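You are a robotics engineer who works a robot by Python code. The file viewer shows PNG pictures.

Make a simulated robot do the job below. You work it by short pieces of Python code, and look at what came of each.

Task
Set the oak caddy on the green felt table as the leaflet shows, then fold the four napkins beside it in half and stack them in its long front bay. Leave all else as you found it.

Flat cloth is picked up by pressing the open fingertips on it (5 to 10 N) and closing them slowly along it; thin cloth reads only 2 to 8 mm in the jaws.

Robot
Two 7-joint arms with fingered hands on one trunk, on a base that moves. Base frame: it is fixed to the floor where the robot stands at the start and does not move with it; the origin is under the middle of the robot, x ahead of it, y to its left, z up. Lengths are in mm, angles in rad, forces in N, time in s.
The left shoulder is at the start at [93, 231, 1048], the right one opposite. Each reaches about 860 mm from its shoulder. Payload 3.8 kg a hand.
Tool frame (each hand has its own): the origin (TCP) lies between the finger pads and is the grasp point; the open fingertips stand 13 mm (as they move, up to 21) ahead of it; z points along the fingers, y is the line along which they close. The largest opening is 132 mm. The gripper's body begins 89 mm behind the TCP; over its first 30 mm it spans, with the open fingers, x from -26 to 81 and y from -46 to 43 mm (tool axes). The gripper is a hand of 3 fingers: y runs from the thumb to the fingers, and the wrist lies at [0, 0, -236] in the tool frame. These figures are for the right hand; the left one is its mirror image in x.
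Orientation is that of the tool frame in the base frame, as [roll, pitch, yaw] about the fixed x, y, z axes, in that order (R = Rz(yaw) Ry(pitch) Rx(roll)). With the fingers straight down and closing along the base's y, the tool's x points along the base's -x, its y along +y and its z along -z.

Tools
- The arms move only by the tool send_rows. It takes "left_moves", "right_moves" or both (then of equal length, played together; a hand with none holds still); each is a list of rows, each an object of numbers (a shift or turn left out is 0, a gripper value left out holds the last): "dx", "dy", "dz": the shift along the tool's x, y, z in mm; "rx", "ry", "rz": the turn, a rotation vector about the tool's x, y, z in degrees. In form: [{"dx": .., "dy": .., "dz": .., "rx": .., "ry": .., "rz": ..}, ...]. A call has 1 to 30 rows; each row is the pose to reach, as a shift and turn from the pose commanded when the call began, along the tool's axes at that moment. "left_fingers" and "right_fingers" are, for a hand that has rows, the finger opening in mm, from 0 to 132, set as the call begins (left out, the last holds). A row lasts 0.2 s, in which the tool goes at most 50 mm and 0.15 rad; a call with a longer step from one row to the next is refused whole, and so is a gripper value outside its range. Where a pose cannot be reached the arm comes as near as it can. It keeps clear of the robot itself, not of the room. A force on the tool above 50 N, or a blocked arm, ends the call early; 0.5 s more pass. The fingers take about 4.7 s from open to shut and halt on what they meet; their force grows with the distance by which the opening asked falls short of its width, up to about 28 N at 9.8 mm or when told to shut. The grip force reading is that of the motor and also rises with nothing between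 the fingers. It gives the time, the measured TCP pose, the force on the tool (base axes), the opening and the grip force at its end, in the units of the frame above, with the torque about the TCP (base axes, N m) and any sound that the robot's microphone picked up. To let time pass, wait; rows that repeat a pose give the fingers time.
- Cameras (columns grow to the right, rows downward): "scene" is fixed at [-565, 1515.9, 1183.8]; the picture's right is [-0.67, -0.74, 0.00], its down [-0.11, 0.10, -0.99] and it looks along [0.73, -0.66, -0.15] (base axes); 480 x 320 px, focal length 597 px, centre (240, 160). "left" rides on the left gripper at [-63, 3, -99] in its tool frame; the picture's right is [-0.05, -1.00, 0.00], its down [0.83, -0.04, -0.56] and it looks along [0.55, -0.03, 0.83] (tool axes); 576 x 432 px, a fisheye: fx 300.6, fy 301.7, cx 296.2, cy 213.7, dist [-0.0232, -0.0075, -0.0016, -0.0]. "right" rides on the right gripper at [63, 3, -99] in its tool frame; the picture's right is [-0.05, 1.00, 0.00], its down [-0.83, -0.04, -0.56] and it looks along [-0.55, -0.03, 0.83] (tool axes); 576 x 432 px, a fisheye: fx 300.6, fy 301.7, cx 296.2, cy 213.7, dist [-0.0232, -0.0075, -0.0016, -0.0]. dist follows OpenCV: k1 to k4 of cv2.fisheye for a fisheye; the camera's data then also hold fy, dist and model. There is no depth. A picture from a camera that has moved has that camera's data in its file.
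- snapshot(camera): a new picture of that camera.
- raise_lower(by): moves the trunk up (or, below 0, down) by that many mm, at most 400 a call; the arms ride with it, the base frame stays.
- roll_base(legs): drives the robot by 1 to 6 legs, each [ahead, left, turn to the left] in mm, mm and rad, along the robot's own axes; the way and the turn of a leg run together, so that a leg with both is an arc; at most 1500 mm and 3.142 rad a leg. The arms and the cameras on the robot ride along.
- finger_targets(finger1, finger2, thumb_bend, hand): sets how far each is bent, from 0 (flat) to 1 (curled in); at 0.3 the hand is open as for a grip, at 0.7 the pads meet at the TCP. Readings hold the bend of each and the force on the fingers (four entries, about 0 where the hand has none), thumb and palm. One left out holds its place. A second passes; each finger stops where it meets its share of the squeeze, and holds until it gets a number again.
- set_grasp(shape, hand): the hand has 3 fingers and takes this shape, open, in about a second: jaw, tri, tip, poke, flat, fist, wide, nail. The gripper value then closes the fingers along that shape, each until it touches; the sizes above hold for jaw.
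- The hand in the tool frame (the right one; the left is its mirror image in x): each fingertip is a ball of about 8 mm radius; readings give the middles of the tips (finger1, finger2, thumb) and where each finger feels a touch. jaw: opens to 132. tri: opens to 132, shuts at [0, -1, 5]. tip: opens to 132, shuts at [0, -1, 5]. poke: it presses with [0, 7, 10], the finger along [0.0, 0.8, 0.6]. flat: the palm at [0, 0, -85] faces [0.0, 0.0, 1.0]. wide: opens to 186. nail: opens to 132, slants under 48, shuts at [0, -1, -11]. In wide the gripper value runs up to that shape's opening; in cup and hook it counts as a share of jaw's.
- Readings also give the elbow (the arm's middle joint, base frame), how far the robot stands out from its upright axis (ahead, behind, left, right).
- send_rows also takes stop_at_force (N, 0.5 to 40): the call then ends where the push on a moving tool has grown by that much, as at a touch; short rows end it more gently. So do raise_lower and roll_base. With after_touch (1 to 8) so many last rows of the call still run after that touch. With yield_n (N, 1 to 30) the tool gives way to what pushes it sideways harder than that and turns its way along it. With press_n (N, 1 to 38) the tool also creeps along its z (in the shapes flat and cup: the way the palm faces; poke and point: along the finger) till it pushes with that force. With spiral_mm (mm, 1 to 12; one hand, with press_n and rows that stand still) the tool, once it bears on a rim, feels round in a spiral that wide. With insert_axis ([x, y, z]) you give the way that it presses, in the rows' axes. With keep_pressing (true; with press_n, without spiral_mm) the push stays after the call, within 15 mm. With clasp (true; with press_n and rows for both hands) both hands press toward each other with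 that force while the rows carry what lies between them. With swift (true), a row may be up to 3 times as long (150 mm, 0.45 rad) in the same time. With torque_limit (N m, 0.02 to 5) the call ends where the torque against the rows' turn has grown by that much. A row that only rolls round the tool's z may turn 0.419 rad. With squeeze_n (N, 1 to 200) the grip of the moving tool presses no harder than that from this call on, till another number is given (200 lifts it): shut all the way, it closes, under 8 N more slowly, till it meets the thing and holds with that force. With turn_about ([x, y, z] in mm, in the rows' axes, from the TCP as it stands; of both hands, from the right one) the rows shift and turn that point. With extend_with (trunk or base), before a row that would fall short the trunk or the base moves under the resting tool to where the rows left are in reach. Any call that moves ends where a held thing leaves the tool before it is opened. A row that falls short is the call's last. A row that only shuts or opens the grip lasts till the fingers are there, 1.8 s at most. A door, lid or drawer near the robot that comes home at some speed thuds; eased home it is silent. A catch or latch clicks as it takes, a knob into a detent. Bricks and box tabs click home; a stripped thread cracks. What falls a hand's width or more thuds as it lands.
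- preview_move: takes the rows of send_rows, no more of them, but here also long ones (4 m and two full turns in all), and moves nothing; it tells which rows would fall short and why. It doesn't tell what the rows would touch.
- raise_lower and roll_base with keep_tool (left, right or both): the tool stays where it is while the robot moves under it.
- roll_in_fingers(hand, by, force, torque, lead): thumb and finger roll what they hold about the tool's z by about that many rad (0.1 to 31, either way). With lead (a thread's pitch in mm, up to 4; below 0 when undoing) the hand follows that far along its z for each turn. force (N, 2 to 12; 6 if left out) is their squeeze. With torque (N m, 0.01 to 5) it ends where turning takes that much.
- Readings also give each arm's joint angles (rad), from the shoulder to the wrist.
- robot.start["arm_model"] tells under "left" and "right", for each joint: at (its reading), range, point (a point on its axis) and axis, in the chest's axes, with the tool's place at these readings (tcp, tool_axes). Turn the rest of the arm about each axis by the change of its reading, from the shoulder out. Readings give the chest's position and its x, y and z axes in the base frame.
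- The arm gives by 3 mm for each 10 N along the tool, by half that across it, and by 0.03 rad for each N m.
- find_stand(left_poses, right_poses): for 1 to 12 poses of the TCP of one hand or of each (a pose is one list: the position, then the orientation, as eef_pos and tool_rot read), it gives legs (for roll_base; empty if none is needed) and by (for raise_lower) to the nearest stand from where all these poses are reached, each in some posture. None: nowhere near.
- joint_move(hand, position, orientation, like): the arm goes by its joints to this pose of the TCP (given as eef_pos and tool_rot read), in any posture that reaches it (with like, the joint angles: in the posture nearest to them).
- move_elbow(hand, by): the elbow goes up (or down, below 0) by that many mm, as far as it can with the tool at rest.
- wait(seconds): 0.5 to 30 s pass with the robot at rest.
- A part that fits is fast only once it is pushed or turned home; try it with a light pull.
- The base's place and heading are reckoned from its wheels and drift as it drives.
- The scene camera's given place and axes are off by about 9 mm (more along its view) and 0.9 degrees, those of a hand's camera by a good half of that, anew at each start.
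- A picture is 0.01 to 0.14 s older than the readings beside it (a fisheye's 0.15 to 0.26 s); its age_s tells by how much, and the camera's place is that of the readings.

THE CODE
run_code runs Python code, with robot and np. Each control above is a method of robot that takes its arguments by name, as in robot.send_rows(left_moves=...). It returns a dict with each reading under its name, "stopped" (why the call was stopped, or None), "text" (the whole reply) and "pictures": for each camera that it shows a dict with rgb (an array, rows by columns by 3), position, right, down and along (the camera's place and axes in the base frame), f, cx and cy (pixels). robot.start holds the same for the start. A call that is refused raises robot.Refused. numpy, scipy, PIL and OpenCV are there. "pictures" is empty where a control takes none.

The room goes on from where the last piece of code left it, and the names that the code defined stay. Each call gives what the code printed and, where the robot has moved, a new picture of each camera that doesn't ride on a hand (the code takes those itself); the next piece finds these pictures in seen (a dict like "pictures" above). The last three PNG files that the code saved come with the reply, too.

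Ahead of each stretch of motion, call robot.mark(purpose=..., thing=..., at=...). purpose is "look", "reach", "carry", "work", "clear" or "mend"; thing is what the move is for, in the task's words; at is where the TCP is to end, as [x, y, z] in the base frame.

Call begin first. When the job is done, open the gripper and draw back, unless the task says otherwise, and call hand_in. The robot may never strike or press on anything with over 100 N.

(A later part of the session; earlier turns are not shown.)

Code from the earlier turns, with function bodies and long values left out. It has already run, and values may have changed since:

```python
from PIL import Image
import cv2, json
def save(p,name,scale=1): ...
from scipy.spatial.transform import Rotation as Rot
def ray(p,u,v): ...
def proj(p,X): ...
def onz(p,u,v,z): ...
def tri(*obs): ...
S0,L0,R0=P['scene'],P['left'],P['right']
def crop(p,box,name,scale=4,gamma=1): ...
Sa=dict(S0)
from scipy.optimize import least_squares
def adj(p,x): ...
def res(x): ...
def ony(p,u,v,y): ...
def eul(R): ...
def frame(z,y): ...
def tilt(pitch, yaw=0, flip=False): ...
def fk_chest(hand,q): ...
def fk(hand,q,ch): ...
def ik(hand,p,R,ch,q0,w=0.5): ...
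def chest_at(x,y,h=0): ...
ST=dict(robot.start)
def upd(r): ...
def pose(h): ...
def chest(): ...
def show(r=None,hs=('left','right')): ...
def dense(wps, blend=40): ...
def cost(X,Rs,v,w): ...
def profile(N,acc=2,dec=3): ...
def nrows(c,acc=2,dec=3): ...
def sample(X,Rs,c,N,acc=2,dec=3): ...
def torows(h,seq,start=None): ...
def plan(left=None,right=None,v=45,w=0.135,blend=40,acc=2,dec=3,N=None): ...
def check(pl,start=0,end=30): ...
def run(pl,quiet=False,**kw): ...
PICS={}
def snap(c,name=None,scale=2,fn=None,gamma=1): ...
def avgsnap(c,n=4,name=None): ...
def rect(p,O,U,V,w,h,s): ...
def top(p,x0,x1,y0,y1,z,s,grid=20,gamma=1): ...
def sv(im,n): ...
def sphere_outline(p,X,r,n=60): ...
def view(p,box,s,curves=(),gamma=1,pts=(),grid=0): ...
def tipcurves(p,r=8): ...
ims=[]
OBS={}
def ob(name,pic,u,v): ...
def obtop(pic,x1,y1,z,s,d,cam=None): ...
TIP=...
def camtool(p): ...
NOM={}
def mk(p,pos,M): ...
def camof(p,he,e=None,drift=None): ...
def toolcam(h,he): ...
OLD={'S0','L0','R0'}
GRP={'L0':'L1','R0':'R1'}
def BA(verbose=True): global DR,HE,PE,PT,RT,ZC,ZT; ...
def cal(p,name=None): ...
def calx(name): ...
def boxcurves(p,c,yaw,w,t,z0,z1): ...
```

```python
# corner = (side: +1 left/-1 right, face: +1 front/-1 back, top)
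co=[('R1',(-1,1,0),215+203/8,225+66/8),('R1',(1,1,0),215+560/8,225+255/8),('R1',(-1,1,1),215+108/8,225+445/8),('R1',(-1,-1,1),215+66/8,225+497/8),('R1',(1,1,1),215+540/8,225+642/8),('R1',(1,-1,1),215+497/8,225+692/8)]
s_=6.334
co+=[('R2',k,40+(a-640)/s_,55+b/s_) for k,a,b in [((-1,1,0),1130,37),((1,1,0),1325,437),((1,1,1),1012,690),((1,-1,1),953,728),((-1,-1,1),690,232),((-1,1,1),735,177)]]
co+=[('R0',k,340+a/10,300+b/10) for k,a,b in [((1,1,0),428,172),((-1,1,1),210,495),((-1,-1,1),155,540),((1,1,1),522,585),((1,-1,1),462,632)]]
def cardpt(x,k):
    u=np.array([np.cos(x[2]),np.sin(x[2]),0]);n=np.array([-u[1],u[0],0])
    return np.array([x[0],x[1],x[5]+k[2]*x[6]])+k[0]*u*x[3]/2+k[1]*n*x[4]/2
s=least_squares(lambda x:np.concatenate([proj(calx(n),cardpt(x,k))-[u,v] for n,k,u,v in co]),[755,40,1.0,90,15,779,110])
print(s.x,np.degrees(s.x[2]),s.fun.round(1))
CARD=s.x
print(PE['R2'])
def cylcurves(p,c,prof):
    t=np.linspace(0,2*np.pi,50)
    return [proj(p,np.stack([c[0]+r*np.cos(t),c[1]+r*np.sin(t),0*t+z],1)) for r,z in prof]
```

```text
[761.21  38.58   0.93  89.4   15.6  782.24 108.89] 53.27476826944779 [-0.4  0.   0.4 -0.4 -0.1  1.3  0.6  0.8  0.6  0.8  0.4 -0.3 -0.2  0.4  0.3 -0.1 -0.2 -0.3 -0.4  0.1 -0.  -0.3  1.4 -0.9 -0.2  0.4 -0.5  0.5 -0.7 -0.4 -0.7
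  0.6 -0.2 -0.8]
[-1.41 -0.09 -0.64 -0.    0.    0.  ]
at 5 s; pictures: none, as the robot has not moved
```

```python
Sc=calx('S0')
print('holderL',onz(Sc,310/3,640/3,ZT),onz(Sc,309/3,592/3,ZT+55))
print('leaflet BL',onz(Sc,503/3,667/3,ZT))
RLh=tilt(45,-5)
hl=np.array([1020,628,820.])
pl=plan(left=[([700,640,1020],tilt(20,-5)),(hl+[-70,8,110],RLh)],right=[([761,39,945],tilt(0,53.3))],blend=120)
check(pl)
ch=chest()
for h in pl:
    q=np.array(ST[h+'_joint angles'])
    for p,R in pl[h]:
        q,e=ik(h,p,R,ch,q);pts=fk(h,q,ch)[2]
        print(h,p.round(),round(e,1),q,pts[3].round(),pts[5].round())
```

```text
holderL [1020.77  624.47  779.47] [995.67 637.68 834.47]
leaflet BL [795.03 547.86 779.47]
rows 13 preview: every row is in reach
left fingertips at the last pose, as now bent (base frame): [[968.0, 709.0, 934.0], [951.0, 710.0, 917.0], [946.0, 561.0, 927.0]]
right fingertips at the last pose, as now bent (base frame): [[694.0, 73.0, 940.0], [709.0, 92.0, 940.0], [821.0, -6.0, 940.0]]
left [ 608.  492. 1057.] 0.0 [ 2.73  1.65 -1.55  1.95 -1.    1.88 -0.64] [ 421.  701. 1182.] [ 603.  492. 1293.]
left [ 622.  515. 1051.] 0.0 [ 2.71  1.7  -1.56  1.94 -1.07  1.86 -0.73] [ 410.  711. 1172.] [ 605.  516. 1287.]
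left [ 644.  550. 1042.] 0.0 [ 2.68  1.78 -1.57  1.92 -1.17  1.81 -0.87] [ 393.  723. 1159.] [ 609.  552. 1276.]
left [ 668.  583. 1033.] 0.0 [ 2.64  1.84 -1.59  1.88 -1.26  1.73 -1.01] [ 379.  731. 1148.] [ 614.  587. 1263.]
left [ 698.  610. 1021.] 0.0 [ 2.6   1.86 -1.62  1.83 -1.33  1.62 -1.13] [ 373.  735. 1141.] [ 627.  615. 1247.]
left [ 734.  627. 1008.] 0.0 [ 2.55  1.86 -1.66  1.77 -1.37  1.47 -1.21] [ 376.  735. 1138.] [ 644.  635. 1227.]
left [772. 636. 994.] 0.0 [ 2.5   1.83 -1.69  1.7  -1.41  1.32 -1.26] [ 387.  732. 1138.] [ 665.  645. 1205.]
left [812. 638. 980.] 0.0 [ 2.44  1.77 -1.72  1.64 -1.42  1.17 -1.28] [ 404.  726. 1138.] [ 690.  649. 1182.]
left [851. 638. 966.] 0.0 [ 2.38  1.7  -1.74  1.56 -1.44  1.02 -1.29] [ 425.  718. 1137.] [ 716.  649. 1159.]
left [891. 637. 951.] 0.0 [ 2.31  1.62 -1.75  1.46 -1.43  0.88 -1.31] [ 449.  707. 1133.] [ 742.  650. 1135.]
left [920. 636. 941.] 0.0 [ 2.26  1.56 -1.75  1.38 -1.42  0.78 -1.33] [ 468.  698. 1127.] [ 763.  650. 1116.]
left [940. 636. 934.] 0.0 [ 2.22  1.51 -1.74  1.31 -1.41  0.72 -1.35] [ 481.  691. 1122.] [ 776.  650. 1104.]
left [950. 636. 930.] 0.0 [ 2.2   1.49 -1.74  1.28 -1.4   0.69 -1.37] [ 487.  687. 1118.] [ 783.  651. 1097.]
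right [669. 211. 997.] 0.0 [ 2.42  0.75 -1.25  1.57  1.94 -1.77 -0.78] [ 594.  -70. 1166.] [ 668.  211. 1234.]
right [675. 199. 994.] 0.0 [ 2.4   0.78 -1.25  1.58  1.94 -1.77 -0.82] [ 594.  -80. 1162.] [ 674.  200. 1230.]
right [684. 183. 989.] 0.0 [ 2.38  0.82 -1.25  1.59  1.92 -1.77 -0.89] [ 593.  -94. 1157.] [ 683.  183. 1225.]
right [693. 166. 984.] 0.0 [ 2.36  0.86 -1.25  1.6   1.91 -1.77 -0.96] [ 592. -107. 1152.] [ 692.  166. 1220.]
right [702. 149. 978.] 0.0 [ 2.33  0.89 -1.25  1.6   1.89 -1.77 -1.03] [ 590. -120. 1147.] [ 701.  149. 1215.]
right [711. 132. 973.] 0.0 [ 2.31  0.93 -1.25  1.6   1.88 -1.77 -1.1 ] [ 588. -132. 1142.] [ 710.  132. 1210.]
right [720. 115. 968.] 0.0 [ 2.29  0.96 -1.25  1.6   1.87 -1.77 -1.18] [ 585. -143. 1137.] [ 720.  115. 1205.]
right [729.  98. 963.] 0.0 [ 2.27  0.99 -1.25  1.59  1.85 -1.77 -1.25] [ 582. -154. 1133.] [ 729.   98. 1199.]
right [738.  81. 958.] 0.0 [ 2.25  1.02 -1.25  1.58  1.84 -1.77 -1.33] [ 579. -163. 1128.] [ 738.   81. 1194.]
right [747.  64. 953.] 0.0 [ 2.23  1.05 -1.25  1.56  1.82 -1.76 -1.41] [ 576. -172. 1124.] [ 747.   64. 1189.]
right [754.  52. 949.] 0.0 [ 2.21  1.07 -1.25  1.54  1.81 -1.76 -1.47] [ 574. -178. 1122.] [ 754.   52. 1185.]
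right [759.  43. 946.] 0.0 [ 2.21  1.08 -1.25  1.53  1.8  -1.76 -1.52] [ 572. -182. 1120.] [ 759.   43. 1183.]
right [761.  39. 945.] 0.0 [ 2.2   1.08 -1.26  1.53  1.8  -1.76 -1.54] [ 572. -184. 1119.] [ 761.   39. 1181.]
at 5 s; pictures: scene
```

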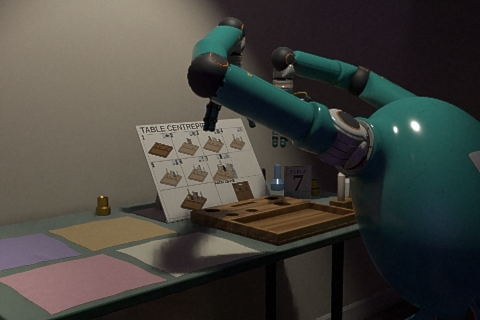

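```python
RLh=tilt(50,-10)
pl=plan(left=[([700,665,1020],tilt(22,-10)),([960,652,915],RLh)],right=[([761,39,945],tilt(0,53.3))],blend=120)
robot.mark(purpose='reach',thing='table number card (right hand), left candle holder (left hand)',at=[761,39,945])
run(pl,left_fingers=70,right_fingers=56)
p=avgsnap('right',3,'R3');q=avgsnap('left',3,'L2')
sv(view(p,(0,0,576,432),2,boxcurves(cal(p),CARD[:2],np.degrees(CARD[2]),90,16,780,890),0.7),'a.png')
sv(view(q,(0,0,576,432),2,cylcurves(cal(q),[1015,627],[(21.5,779),(17,835)]),0.8),'b.png')
print(p['tips'],q['tips'])
```

```text
t 7.9 stopped: None
  left [959.9 652.3 914. ] [-3.141, 0.869, 2.971] F [0.0, 0.1, 0.6] M [0.01, 0.08, -0.02] w 69.5 gf 0.1 q [ 2.09  1.5  -1.7   1.22 -1.21  0.56 -1.64]
  right [761.1  39.  945.1] [3.136, 0.0, -2.213] F [0.0, 0.1, -0.1] M [-0.02, 0.0, 0.01] w 55.7 gf 0.2 q [ 2.2   1.08 -1.25  1.52  1.8  -1.77 -1.54]
  | left joints allow a turn about the tool's z of: [1.396, -5.061]
  | right joints allow a turn about the tool's z of: [4.538, -1.396]
  | robot x, y, heading: [202.6, 204.8, -0.005]
  | chest position: [251.7, 203.3, 1029.4]
[[ 11.6  36.1   5.3]
 [-12.4  36.6   4.8]
 [ -0.2 -36.6   3.8]] [[-11.8  42.6   4.7]
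 [ 11.9  42.7   4.1]
 [ -1.1 -43.7   3.9]]
at 8 s; pictures: scene, a.png, b.png
```

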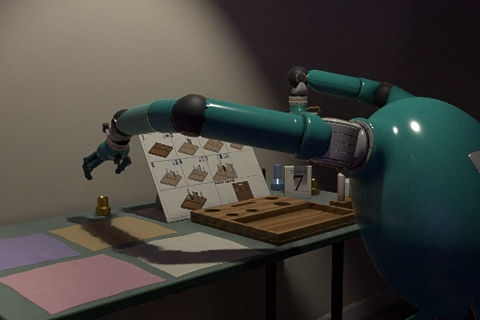

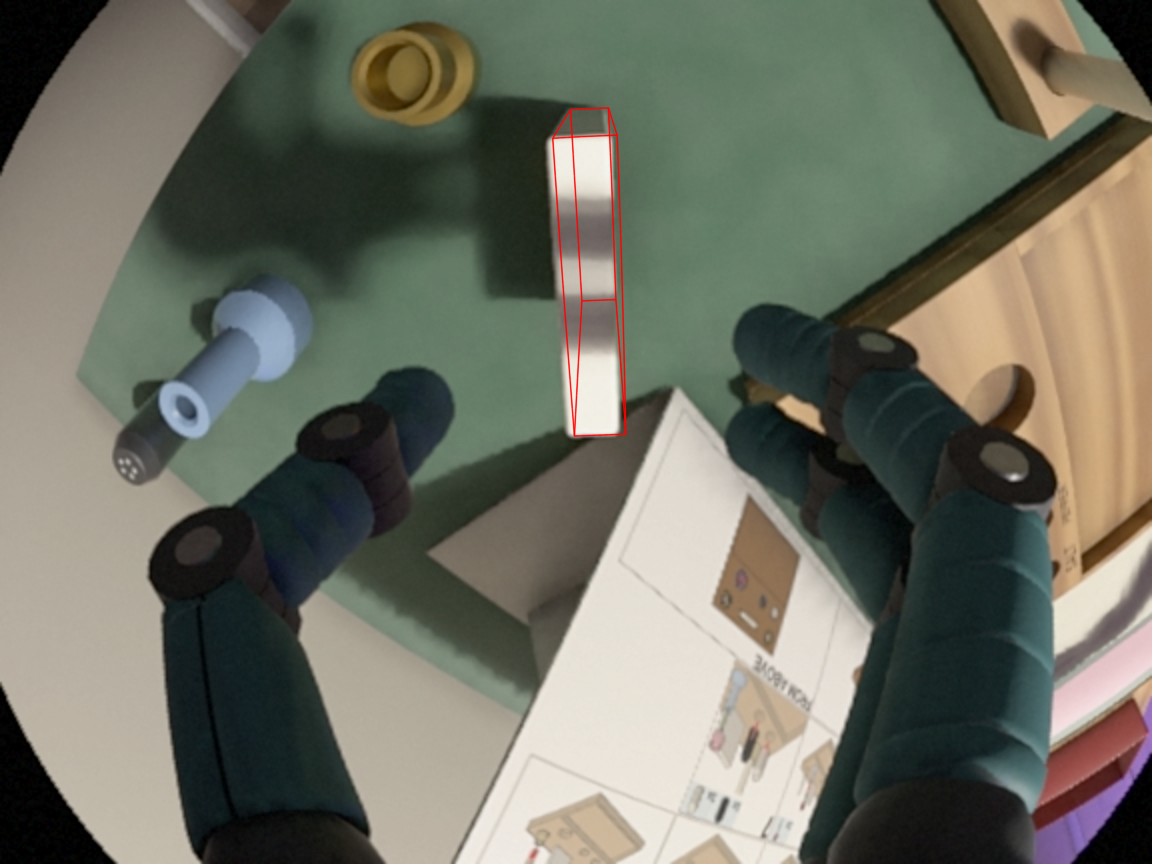

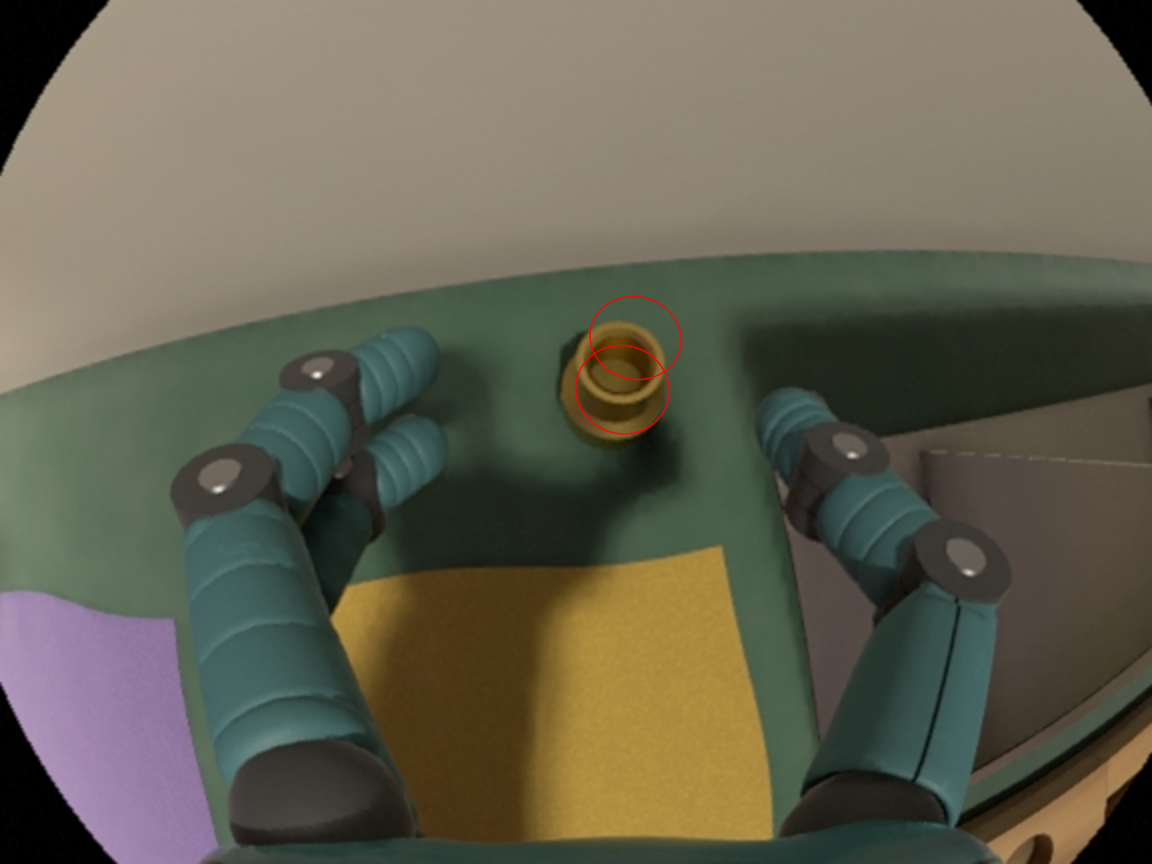

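```python
sv(np.hstack([view(PICS['L2'],(270,150,345,230),9,gamma=0.7),view(PICS['R3'],(165,0,245,80),9,gamma=0.7)]),'a.png')
sv(np.hstack([view(PICS['R3'],(50,130,170,250),7,gamma=0.7),view(PICS['R3'],(260,40,330,230),4.43,gamma=1)[:840]]),'b.png')
sv(np.hstack([view(PICS['S0'],(85,185,120,225),18,gamma=0.7),view(PICS['R1'],(185,240,230,285),16,gamma=0.7)]),'c.png')
```

```text
at 8 s; pictures: a.png, b.png, c.png
```

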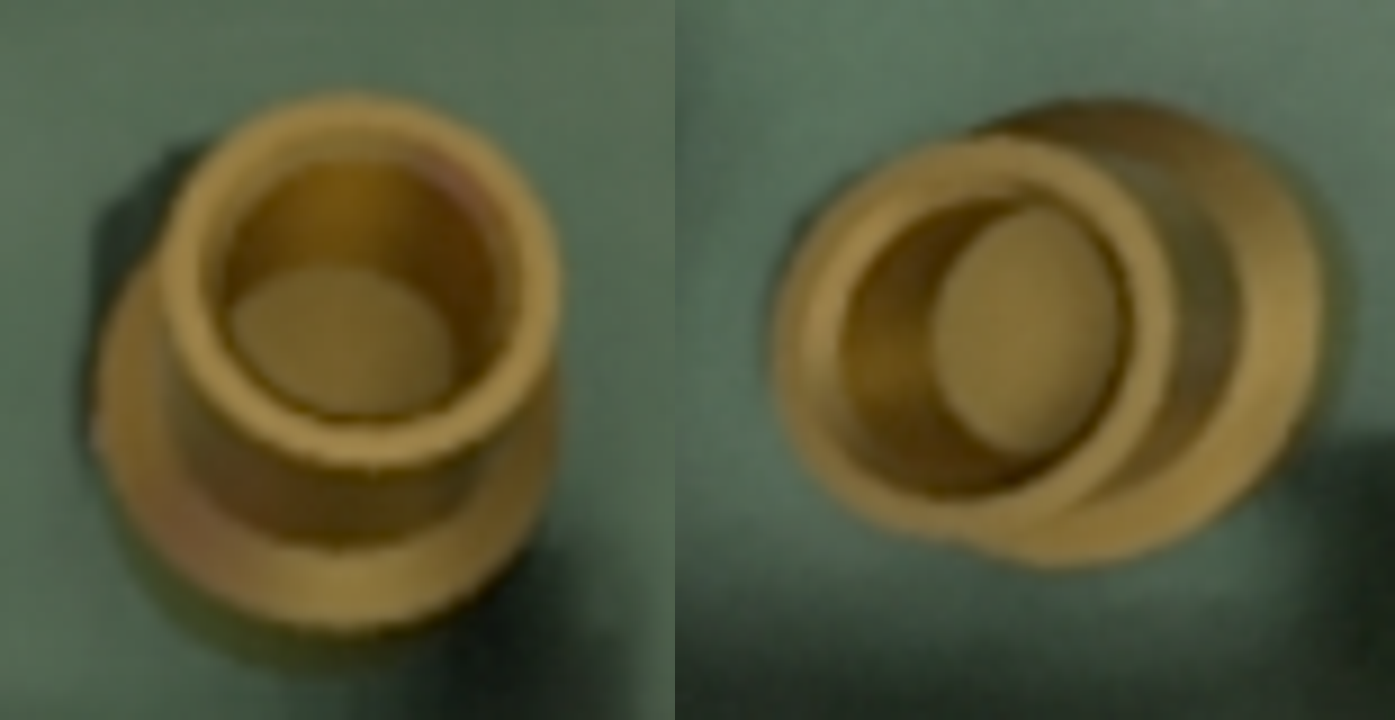

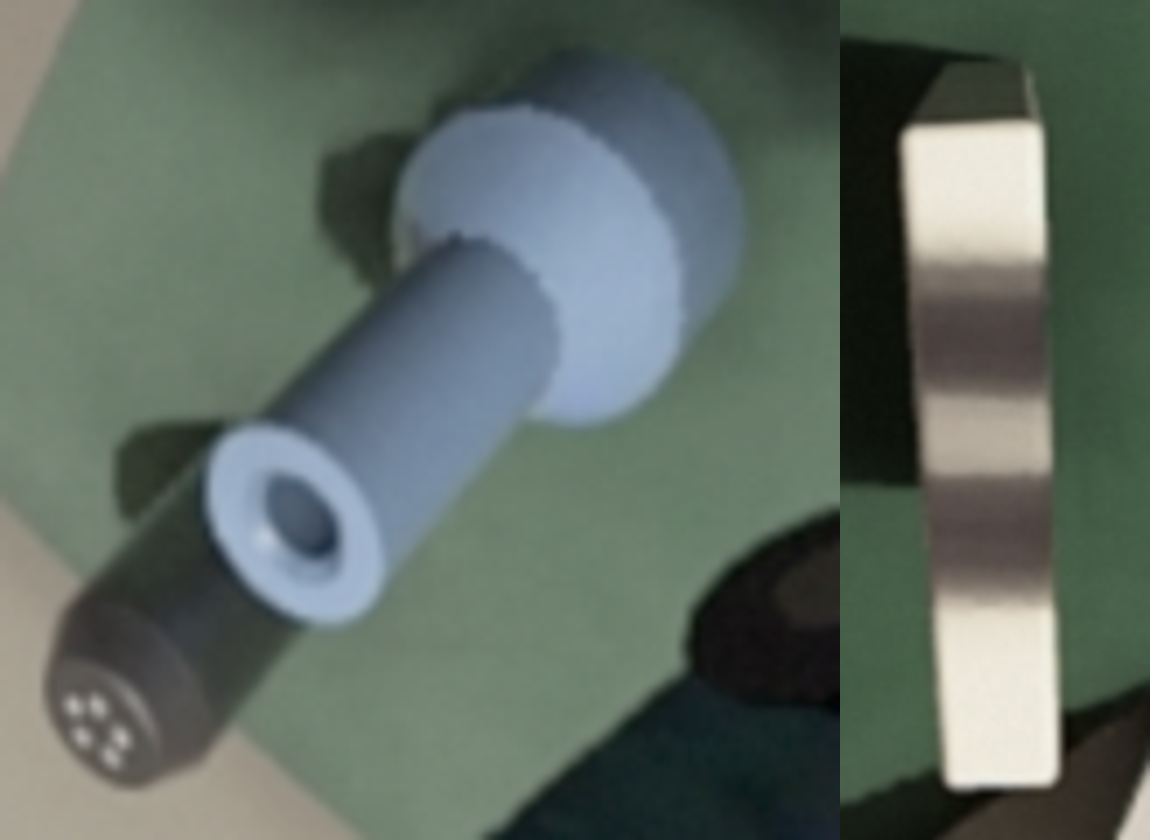

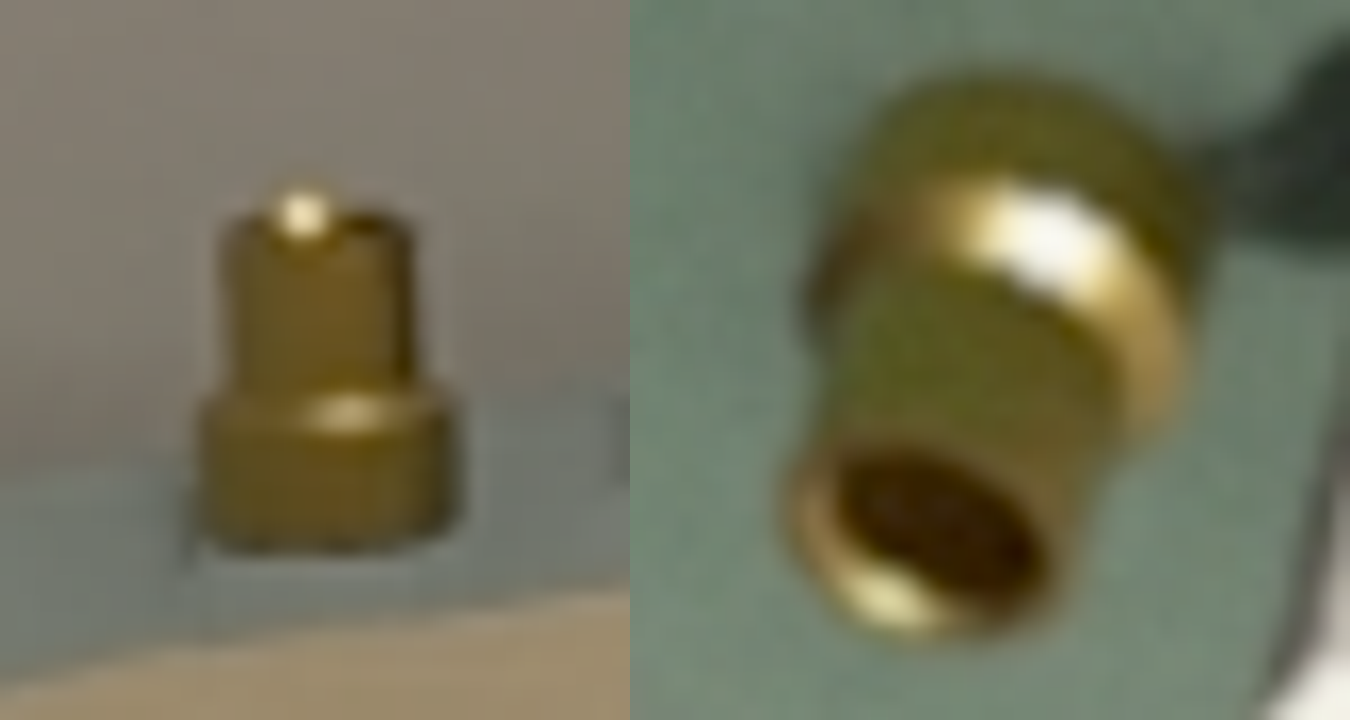

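```python
def circ(p,pts,z,off=(0,0),s=1,r=None):
    X=np.array([onz(p,off[0]+a/s,off[1]+b/s,z)[:2] for a,b in pts])
    f=lambda x:np.linalg.norm(X-x[:2],axis=1)-(r or x[2])
    so=least_squares(f,np.r_[X.mean(0),15]);return np.r_[so.x,np.abs(so.fun).max()]
c=cal('L2')
for z in (829,833,837): print('L top',z,circ(c,[(355,92),(165,275),(560,285),(365,465),(220,145),(505,150),(215,405),(505,415)],z,(270,150),9))
print('L base',circ(c,[(98,410),(335,628),(160,560),(500,565),(558,420)],799.5,(270,150),9))
c=cal('R3');o=(165-675/9,0)
for z in (829,833,837):print('R top',z,circ(c,[(775,345),(1000,138),(1175,320),(955,540),(840,200),(1130,195),(820,475),(1115,465)],z,o,9))
print('R bore',circ(c,[(840,355),(1010,197),(1135,320),(960,500)],830,o,9))
print('R base',circ(c,[(1322,300),(1070,567),(1265,470),(1280,185)],799.5,o,9))
print('R1 top',circ(cal('R1'),[(778,510),(950,645),(1078,560),(830,605),(1040,620)],833,(185-630/16,240),16,16))
print('vase top',tri((cal('R3'),50+296/7,130+523/7),(calx('R1'),463/2,683/2),(calx('R0'),667/2,765/2)))
for z in (868,872):print('vase top',circ(c,[(255,422),(207,485),(330,625),(385,560),(240,570),(345,470)],z,(50,130),7))
for z in (800,804):print('vase shoulder',circ(c,[(510,105),(395,210),(682,290),(585,425),(620,160),(425,140),(655,385)],z,(50,130),7))
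print('vase foot',circ(c,[(600,50),(690,95),(742,190),(740,260)],779.5,(50,130),7,25))
print('pep top',tri((cal('R3'),50+99/7,130+727/7),(calx('R1'),472/2,707/2),(calx('R2'),79/2,476/2)))
K=[onz(c,260+(a-840)/4.43,40+b/4.43,890) for a,b in [(900,127),(1043,121),(1061,784),(945,788)]]
print(np.array(K),np.mean(K,0));d=(K[2]+K[3]-K[0]-K[1])/2;print(np.linalg.norm(d),np.degrees(np.arctan2(d[1],d[0])),np.linalg.norm(K[0]-K[1]),np.linalg.norm(K[2]-K[3]))
```

```text
L top 829 [1008.28  633.     16.76    0.3 ]
L top 833 [1006.68  633.6    16.44    0.29]
L top 837 [1005.07  634.19   16.11    0.28]
L base [1007.36  633.87   21.61    0.24]
R top 829 [773.52 -56.12  16.9    0.23]
R top 833 [772.54 -55.24  16.58   0.23]
R top 837 [771.56 -54.37  16.27   0.22]
R bore [773.08 -54.2   12.56   0.21]
R base [773.5  -55.56  22.38   0.03]
R1 top [770.86 -54.56  15.     0.77]
vase top (array([917.94, -30.91, 873.46]), [0.8, 0.9, 0.7])
vase top [925.08 -32.45  14.24   0.23]
vase top [920.43 -31.92  13.91   0.23]
vase shoulder [925.74 -32.64  25.71   0.24]
vase shoulder [922.37 -32.26  25.28   0.24]
vase foot [923.14 -32.27  15.     0.19]
pep top (array([1028.47,  -48.33,  839.98]), [2.1, 1.5, 0.7])
[[741.6   -3.23 890.  ]
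 [728.83   6.49 890.  ]
 [783.08  78.39 890.  ]
 [796.15  68.61 890.  ]] [762.42  37.57 890.  ]
90.13600506378515 52.87649311660297 16.05267851081355 16.326121795560883
at 8 s; pictures: none, as the robot has not moved
```

```python
Rc=tilt(0,52.9)
pL=np.array([1007,633.7,820.])-4.5*RLh[:,2]
pl=plan(left=[(pL+[-14,2.5,30],RLh),(pL,RLh)],right=[([762.4,37.6,915],Rc),([762.4,37.6,873],Rc)],v=25,blend=20)
check(pl)
robot.mark(purpose='reach',thing='table number card (right hand), left candle holder (left hand)',at=[762.4,37.6,873])
run(pl,left_fingers=56,right_fingers=36)
p=avgsnap('right',2,'R4');q=avgsnap('left',2,'L3')
sv(view(p,(100,0,500,432),2,boxcurves(cal(p),[762.4,37.6],52.9,90,16,780,890),0.7),'a.png')
sv(view(q,(150,100,450,350),4,cylcurves(cal(q),[1007,633.7],[(21.5,799.5),(16.3,833)])+[(c,1) for c in tipcurves(cal(q))],0.8),'b.png')
```

```text
rows 7 preview: every row is in reach
left fingertips at the last pose, as now bent (base frame): [[1022.0, 674.0, 829.0], [1007.0, 677.0, 811.0], [999.0, 590.0, 821.0]]
right fingertips at the last pose, as now bent (base frame): [[726.0, 49.0, 867.0], [740.0, 68.0, 867.0], [792.0, 15.0, 868.0]]
t 9.6 stopped: None
  left [1003.6  633.2  822.9] [-3.137, 0.876, 2.967] F [0.3, 0.1, 0.5] M [0.01, 0.11, -0.03] w 56.1 gf 0.1 q [ 1.87  1.28 -1.6   0.97 -1.09  0.44 -1.81]
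  right [762.9  37.6 872.2] [3.138, -0.002, -2.215] F [0.1, 0.1, 0.1] M [-0.02, 0.01, 0.0] w 36.7 gf 0.0 q [ 2.08  1.09 -1.29  1.59  1.73 -1.63 -1.52]
  | left joints allow a turn about the tool's z of: [1.222, -5.76]
  | right joints allow a turn about the tool's z of: [4.538, -1.396]
  | robot x, y, heading: [202.6, 204.9, -0.005]
  | chest position: [251.2, 203.3, 1030.3]
at 10 s; pictures: scene, a.png, b.png
```

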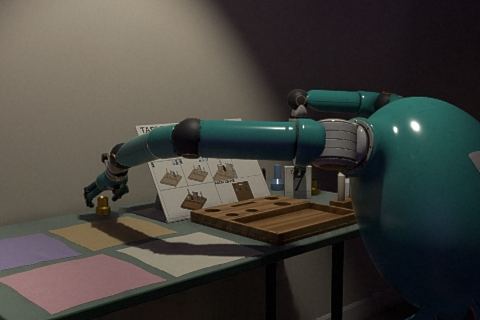

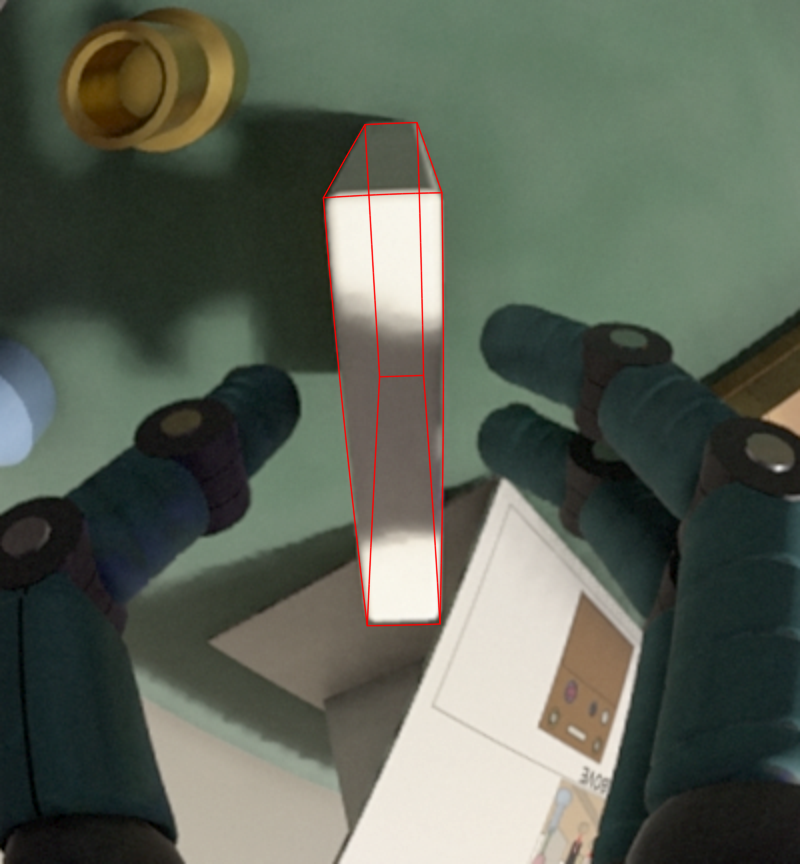

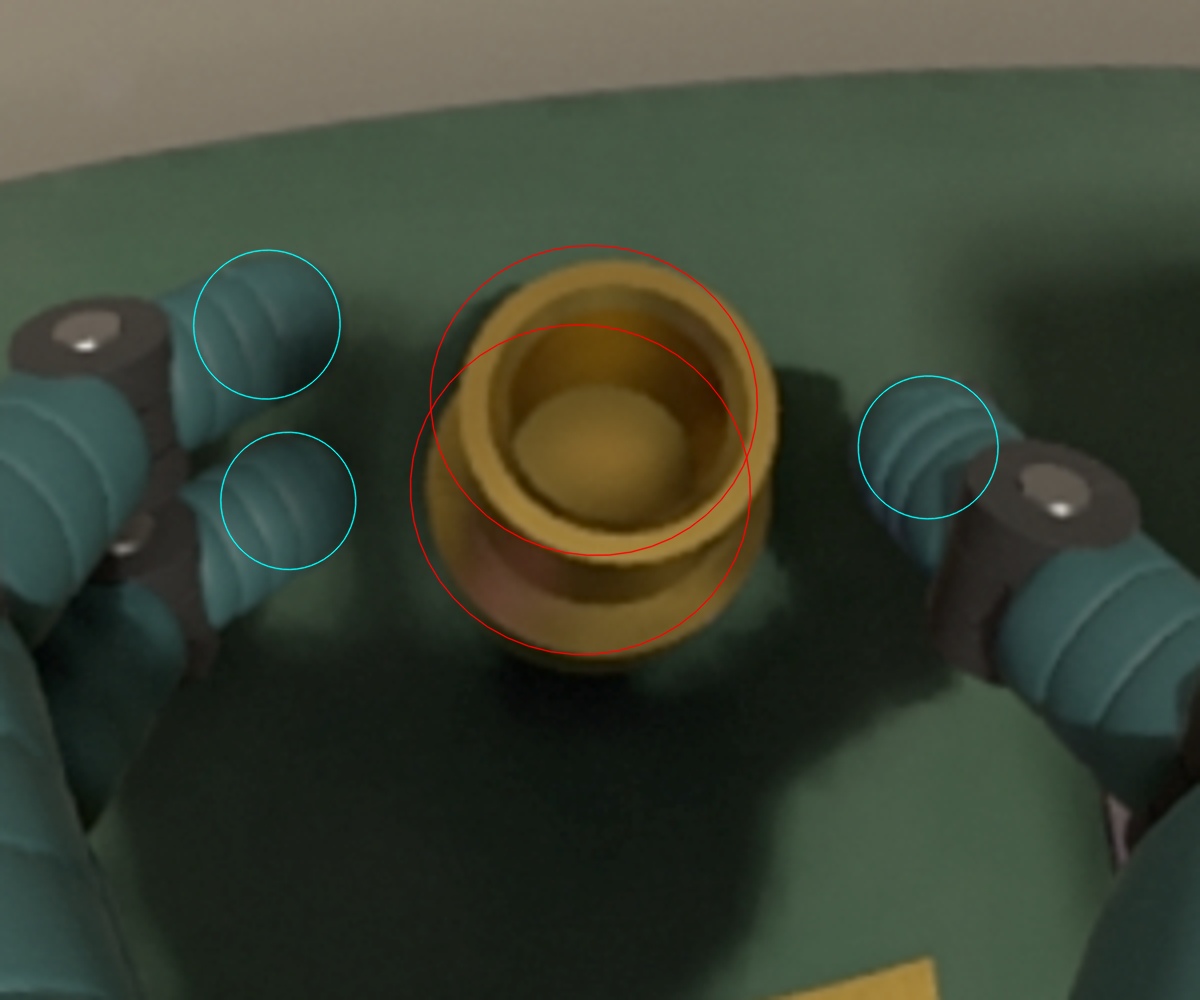

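```python
print(circ(cal('L3'),[(610,260),(460,400),(780,410),(620,565),(500,305),(730,300),(505,520),(735,515)],833,(150,100),4))
pl_,Rl_=pose('left');pr_,Rr_=pose('right')
pl={'left':[(pl_+np.array([-1.3,-2.0,0]),Rl_)]*2,'right':[(pr_,Rr_)]*2}
robot.mark(purpose='reach',thing='table number card (right hand), left candle holder (left hand)',at=[762.4,37.6,873])
r=run(pl,left_fingers=0,right_fingers=0,squeeze_n=14)
print(r['text'])
```

```text
[1005.48  631.34   16.      0.32]
t 10.5 stopped: None
  left [1002.3  632.2  822.9] [-3.137, 0.876, 2.967] F [-0.2, 0.2, 0.7] M [0.02, 0.06, -0.02] w 38.9 gf 0.0 q [ 1.87  1.28 -1.61  0.98 -1.1   0.43 -1.79]
  right [762.9  37.5 872.5] [3.138, -0.002, -2.215] F [-0.1, 0.1, 0.1] M [-0.01, -0.02, 0.01] w 22.7 gf 0.1 q [ 2.08  1.09 -1.29  1.59  1.73 -1.63 -1.52]
  | left joints allow a turn about the tool's z of: [1.222, -5.76]
  | right joints allow a turn about the tool's z of: [4.538, -1.396]
  | robot x, y, heading: [202.6, 204.9, -0.005]
  | chest position: [251.2, 203.4, 1030.3]
clock: 10.5
left_eef_pos: [1002.3, 632.2, 822.9]
left_tool_rot: [-3.137, 0.876, 2.967]
left_wrist_force: [-0.2, 0.2, 0.7]
left_moment: [0.02, 0.06, -0.02]
left_width: 38.9
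left_gripper_force: 0.0
left_shape: jaw
left_bend: [0.58, 0.58, 0.58]
left_finger forces: [0.0, 0.1, 0.0, 0.0, 0.0, 0.1]
left_fingertips: [[-12.1, 27.4, 4.4], [11.6, 27.2, 5.8], [0.2, -28.2, 3.8]]
left_joint angles: [1.874, 1.283, -1.609, 0.984, -1.105, 0.429, -1.789]
left_elbow: [533.0, 660.9, 1046.0]
right_eef_pos: [762.9, 37.5, 872.5]
right_tool_rot: [3.138, -0.002, -2.215]
right_wrist_force: [-0.1, 0.1, 0.1]
right_moment: [-0.01, -0.02, 0.01]
right_width: 22.7
right_gripper_force: 0.1
right_shape: jaw
right_bend: [0.64, 0.64, 0.63]
right_finger forces: [0.0, 0.1, 0.0, 0.0, 0.1, 0.0]
right_fingertips: [[12.4, 18.5, 5.2], [-12.1, 17.8, 4.8], [-0.3, -18.7, 4.0]]
right_joint angles: [2.08, 1.089, -1.293, 1.595, 1.728, -1.632, -1.517]
right_elbow: [574.2, -193.0, 1087.0]
left joints allow a turn about the tool's z of: [1.222, -5.76]
right joints allow a turn about the tool's z of: [4.538, -1.396]
trunk travel left (down, up): [-330.0, 151.0]
robot x, y, heading: [202.6, 204.9, -0.005]
stands out: [830.0, 280.0, 530.0, 460.0]
chest position: [251.2, 203.4, 1030.3]
chest axes: [[0.8612, -0.0012, -0.5083], [0.0014, 1.0, 0.0], [0.5083, -0.0007, 0.8612]]
at 11 s; pictures: scene
```

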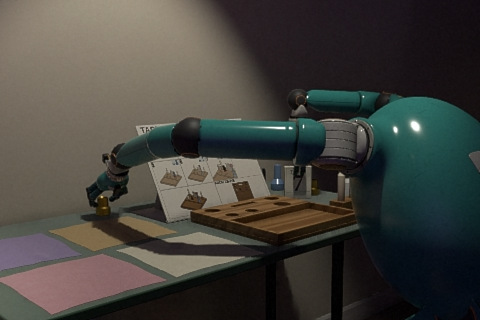

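```python
def hold(hs,n=1,**kw):
    r=upd(robot.send_rows(**{h+'_moves':[{'dx':0.0}]*n for h in hs},**kw));show(r,hs)
    for h in hs: print('  tips',ST[h+'_fingertips'],ST[h+'_finger forces'])
    return r
r=hold(['left','right'],4,left_fingers=0,right_fingers=0)
p=avgsnap('right',2,'R5');q=avgsnap('left',2,'L4')
sv(view(p,(100,0,500,432),2,boxcurves(cal(p),[762.4,37.6],52.9,90,16,780,890),0.7),'a.png')
sv(view(q,(150,100,450,350),4,cylcurves(cal(q),[1005.5,631.3],[(21.5,799.5),(16.0,833)])+[(c,1) for c in tipcurves(cal(q))],0.8),'b.png')
```

```text
t 11.8 stopped: None
  left [1002.2  632.   822.7] [-3.139, 0.876, 2.966] F [-0.4, -0.1, 0.6] M [0.03, 0.06, -0.03] w 26.4 gf 14.1 q [ 1.87  1.28 -1.61  0.98 -1.11  0.43 -1.79]
  right [762.8  37.5 872.2] [3.138, -0.002, -2.215] F [-0.2, 0.1, 0.1] M [-0.02, -0.04, 0.01] w 14.3 gf 14.0 q [ 2.08  1.09 -1.29  1.59  1.73 -1.63 -1.52]
  | left joints allow a turn about the tool's z of: [1.222, -5.76]
  | right joints allow a turn about the tool's z of: [4.538, -1.396]
  | robot x, y, heading: [202.6, 204.8, -0.005]
  | chest position: [251.2, 203.3, 1030.3]
  tips [[-12.2, 22.0, 5.3], [12.1, 20.7, 5.5], [0.2, -20.7, 4.0]] [6.4, 5.6, 0.0, 0.0, 12.0, 0.0]
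  tips [[12.0, 13.4, 4.5], [-12.0, 13.9, 4.8], [-0.3, -13.4, 3.5]] [5.7, 5.8, 0.0, 0.0, 11.5, 0.0]
at 12 s; pictures: scene, a.png, b.png
```

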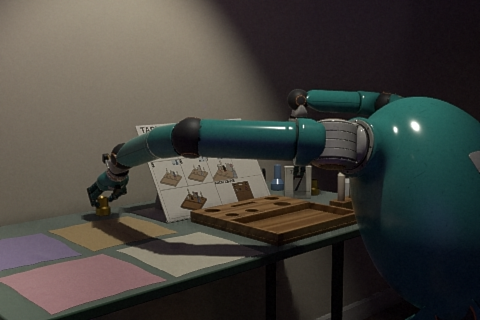

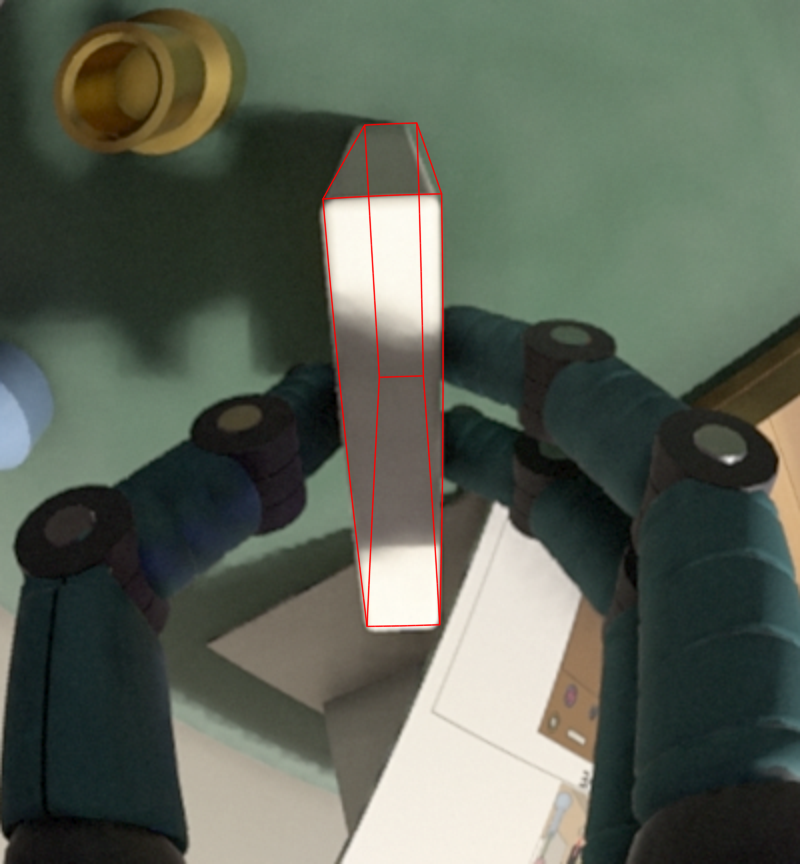

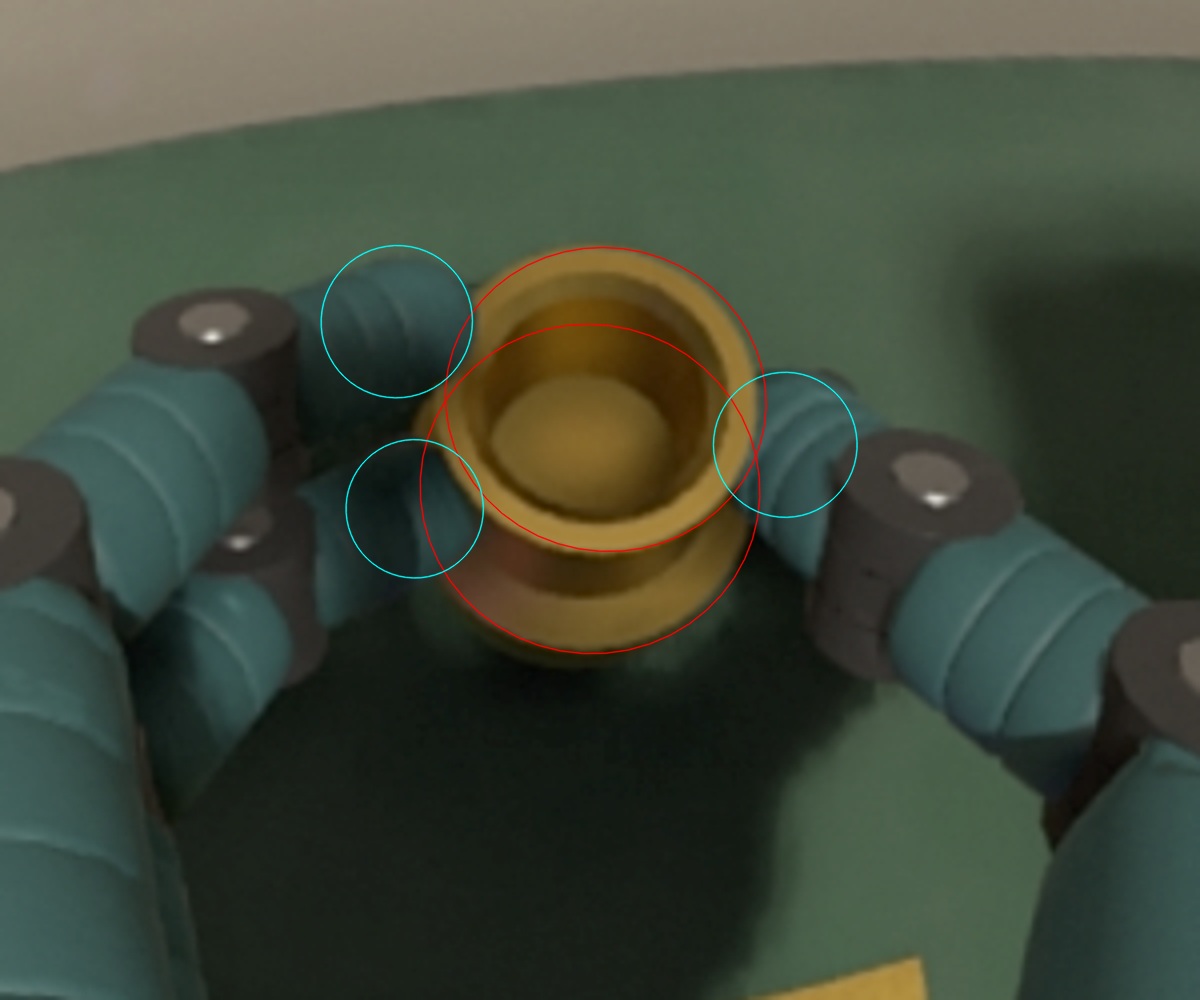

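```python
pl_,Rl_=pose('left');pr_,Rr_=pose('right')
Rs_=tilt(0,90.5)
pl=plan(left=[(pl_+[-8,3,70],RLh),([850,650,900],tilt(50,-15)),([725,585,890],tilt(50,-35))],right=[(pr_+[0,0,75],Rc),([717,326,945],Rs_),([717,326,920],Rs_)],v=42,blend={'left':[35,70],'right':[40,25]})
check(pl)
robot.mark(purpose='carry',thing='table number card to its slot (left hand brings a candle holder)',at=[717,326,920])
run(pl)
p=avgsnap('right',3,'R6');q=avgsnap('left',2,'L5')
def slotcurves(c): return [(k,1) for k in boxcurves(c,[717,325.9],90.5,94,19,812.3,812.3)]
sv(view(p,(100,0,500,432),2.5,slotcurves(cal(p)),0.7),'a.png')
sv(view(q,(0,0,576,432),2,cylcurves(cal(q),PT['C_hBL'],[(23,812.3)]),0.8),'b.png')
```

```text
rows 12 preview: every row is in reach
left fingertips at the last pose, as now bent (base frame): [[747.0, 596.0, 897.0], [734.0, 604.0, 878.0], [716.0, 565.0, 888.0]]
right fingertips at the last pose, as now bent (base frame): [[702.0, 314.0, 915.0], [702.0, 338.0, 915.0], [730.0, 326.0, 917.0]]
t 15.2 stopped: None
  left [726.  585.2 890.9] [-3.138, 0.873, 2.532] F [-0.1, 0.0, -2.9] M [0.05, 0.06, -0.01] w 25.5 gf 14.3 q [ 2.15  2.13 -1.81  2.04 -0.96  0.53 -2.17]
  right [716.2 326.2 919.6] [-3.138, 0.002, -1.562] F [-0.1, 0.1, -0.7] M [-0.01, -0.01, 0.01] w 14.1 gf 13.8 q [ 2.34  0.34 -1.28  1.1   1.74 -1.7  -1.87]
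  | left joints allow a turn about the tool's z of: [0.873, -6.283]
  | right joints allow a turn about the tool's z of: [5.236, -1.047]
  | robot x, y, heading: [202.6, 204.9, -0.005]
  | chest position: [251.8, 203.4, 1029.5]
at 15 s; pictures: scene, a.png, b.png
```

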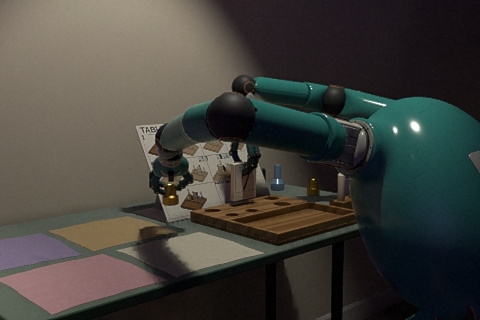

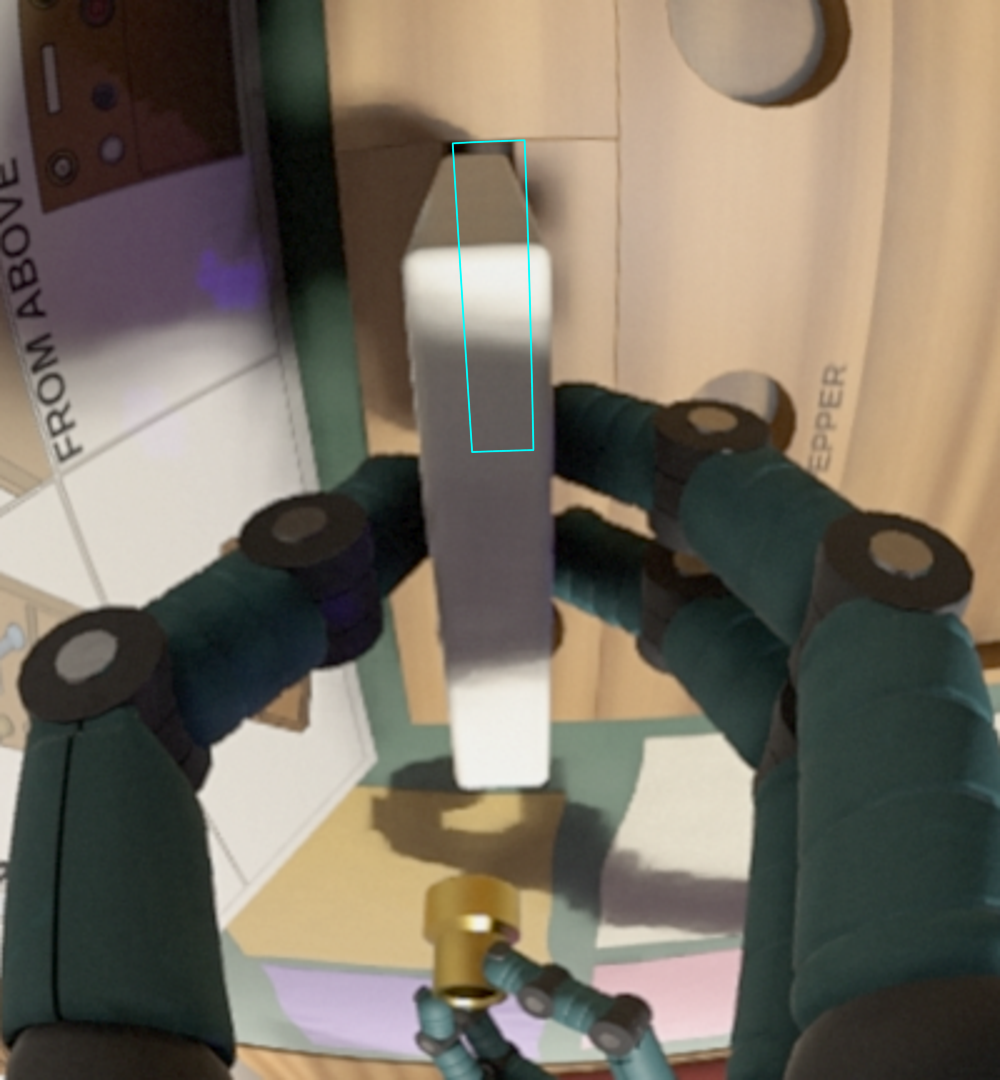

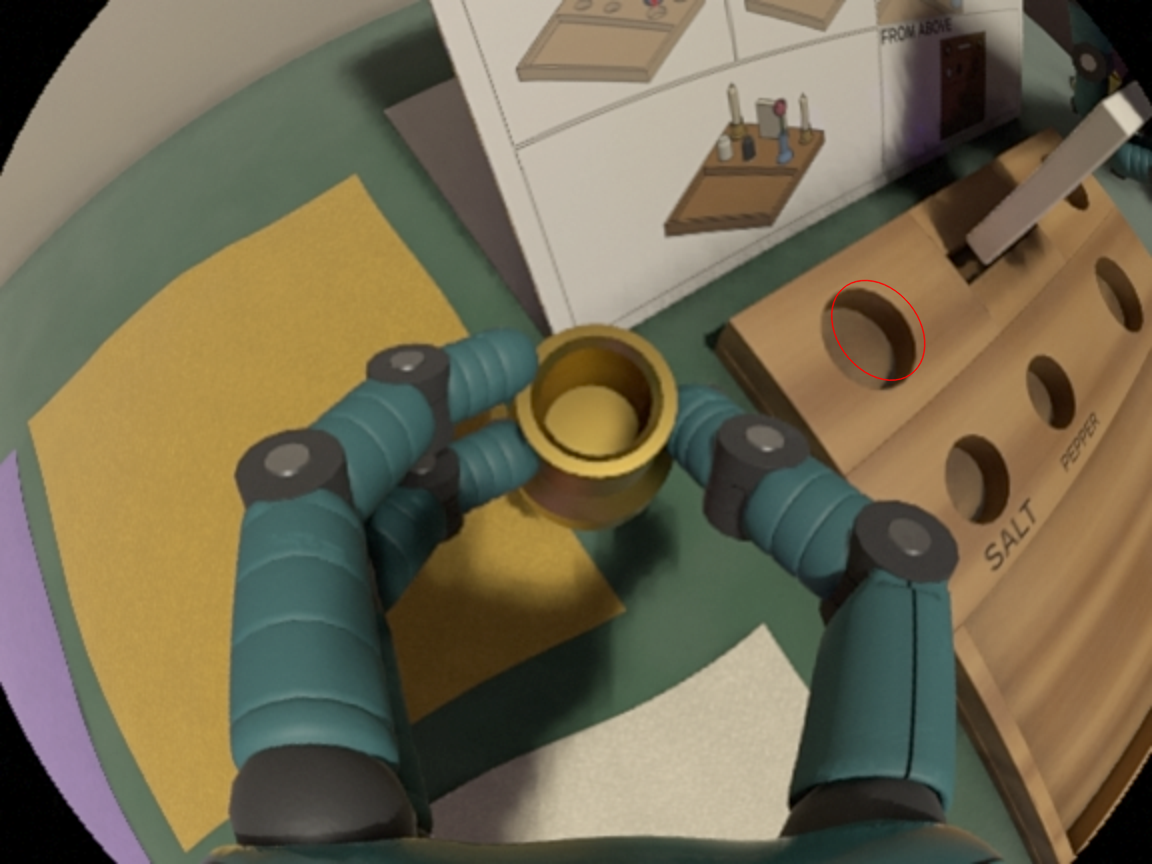

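```python
sv(np.hstack([view(PICS['R6'],(255,40,335,115),9,gamma=0.7),view(PICS['L5'],(460,85,535,160),9,gamma=0.7)]),'a.png')
sv(top(cal('R6'),590,780,200,510,812.3,4,grid=10,gamma=0.8),'b.png')
sv(top(cal('L5'),590,780,200,510,812.3,4,grid=10,gamma=0.8),'c.png')
```

```text
at 15 s; pictures: a.png, b.png, c.png
```

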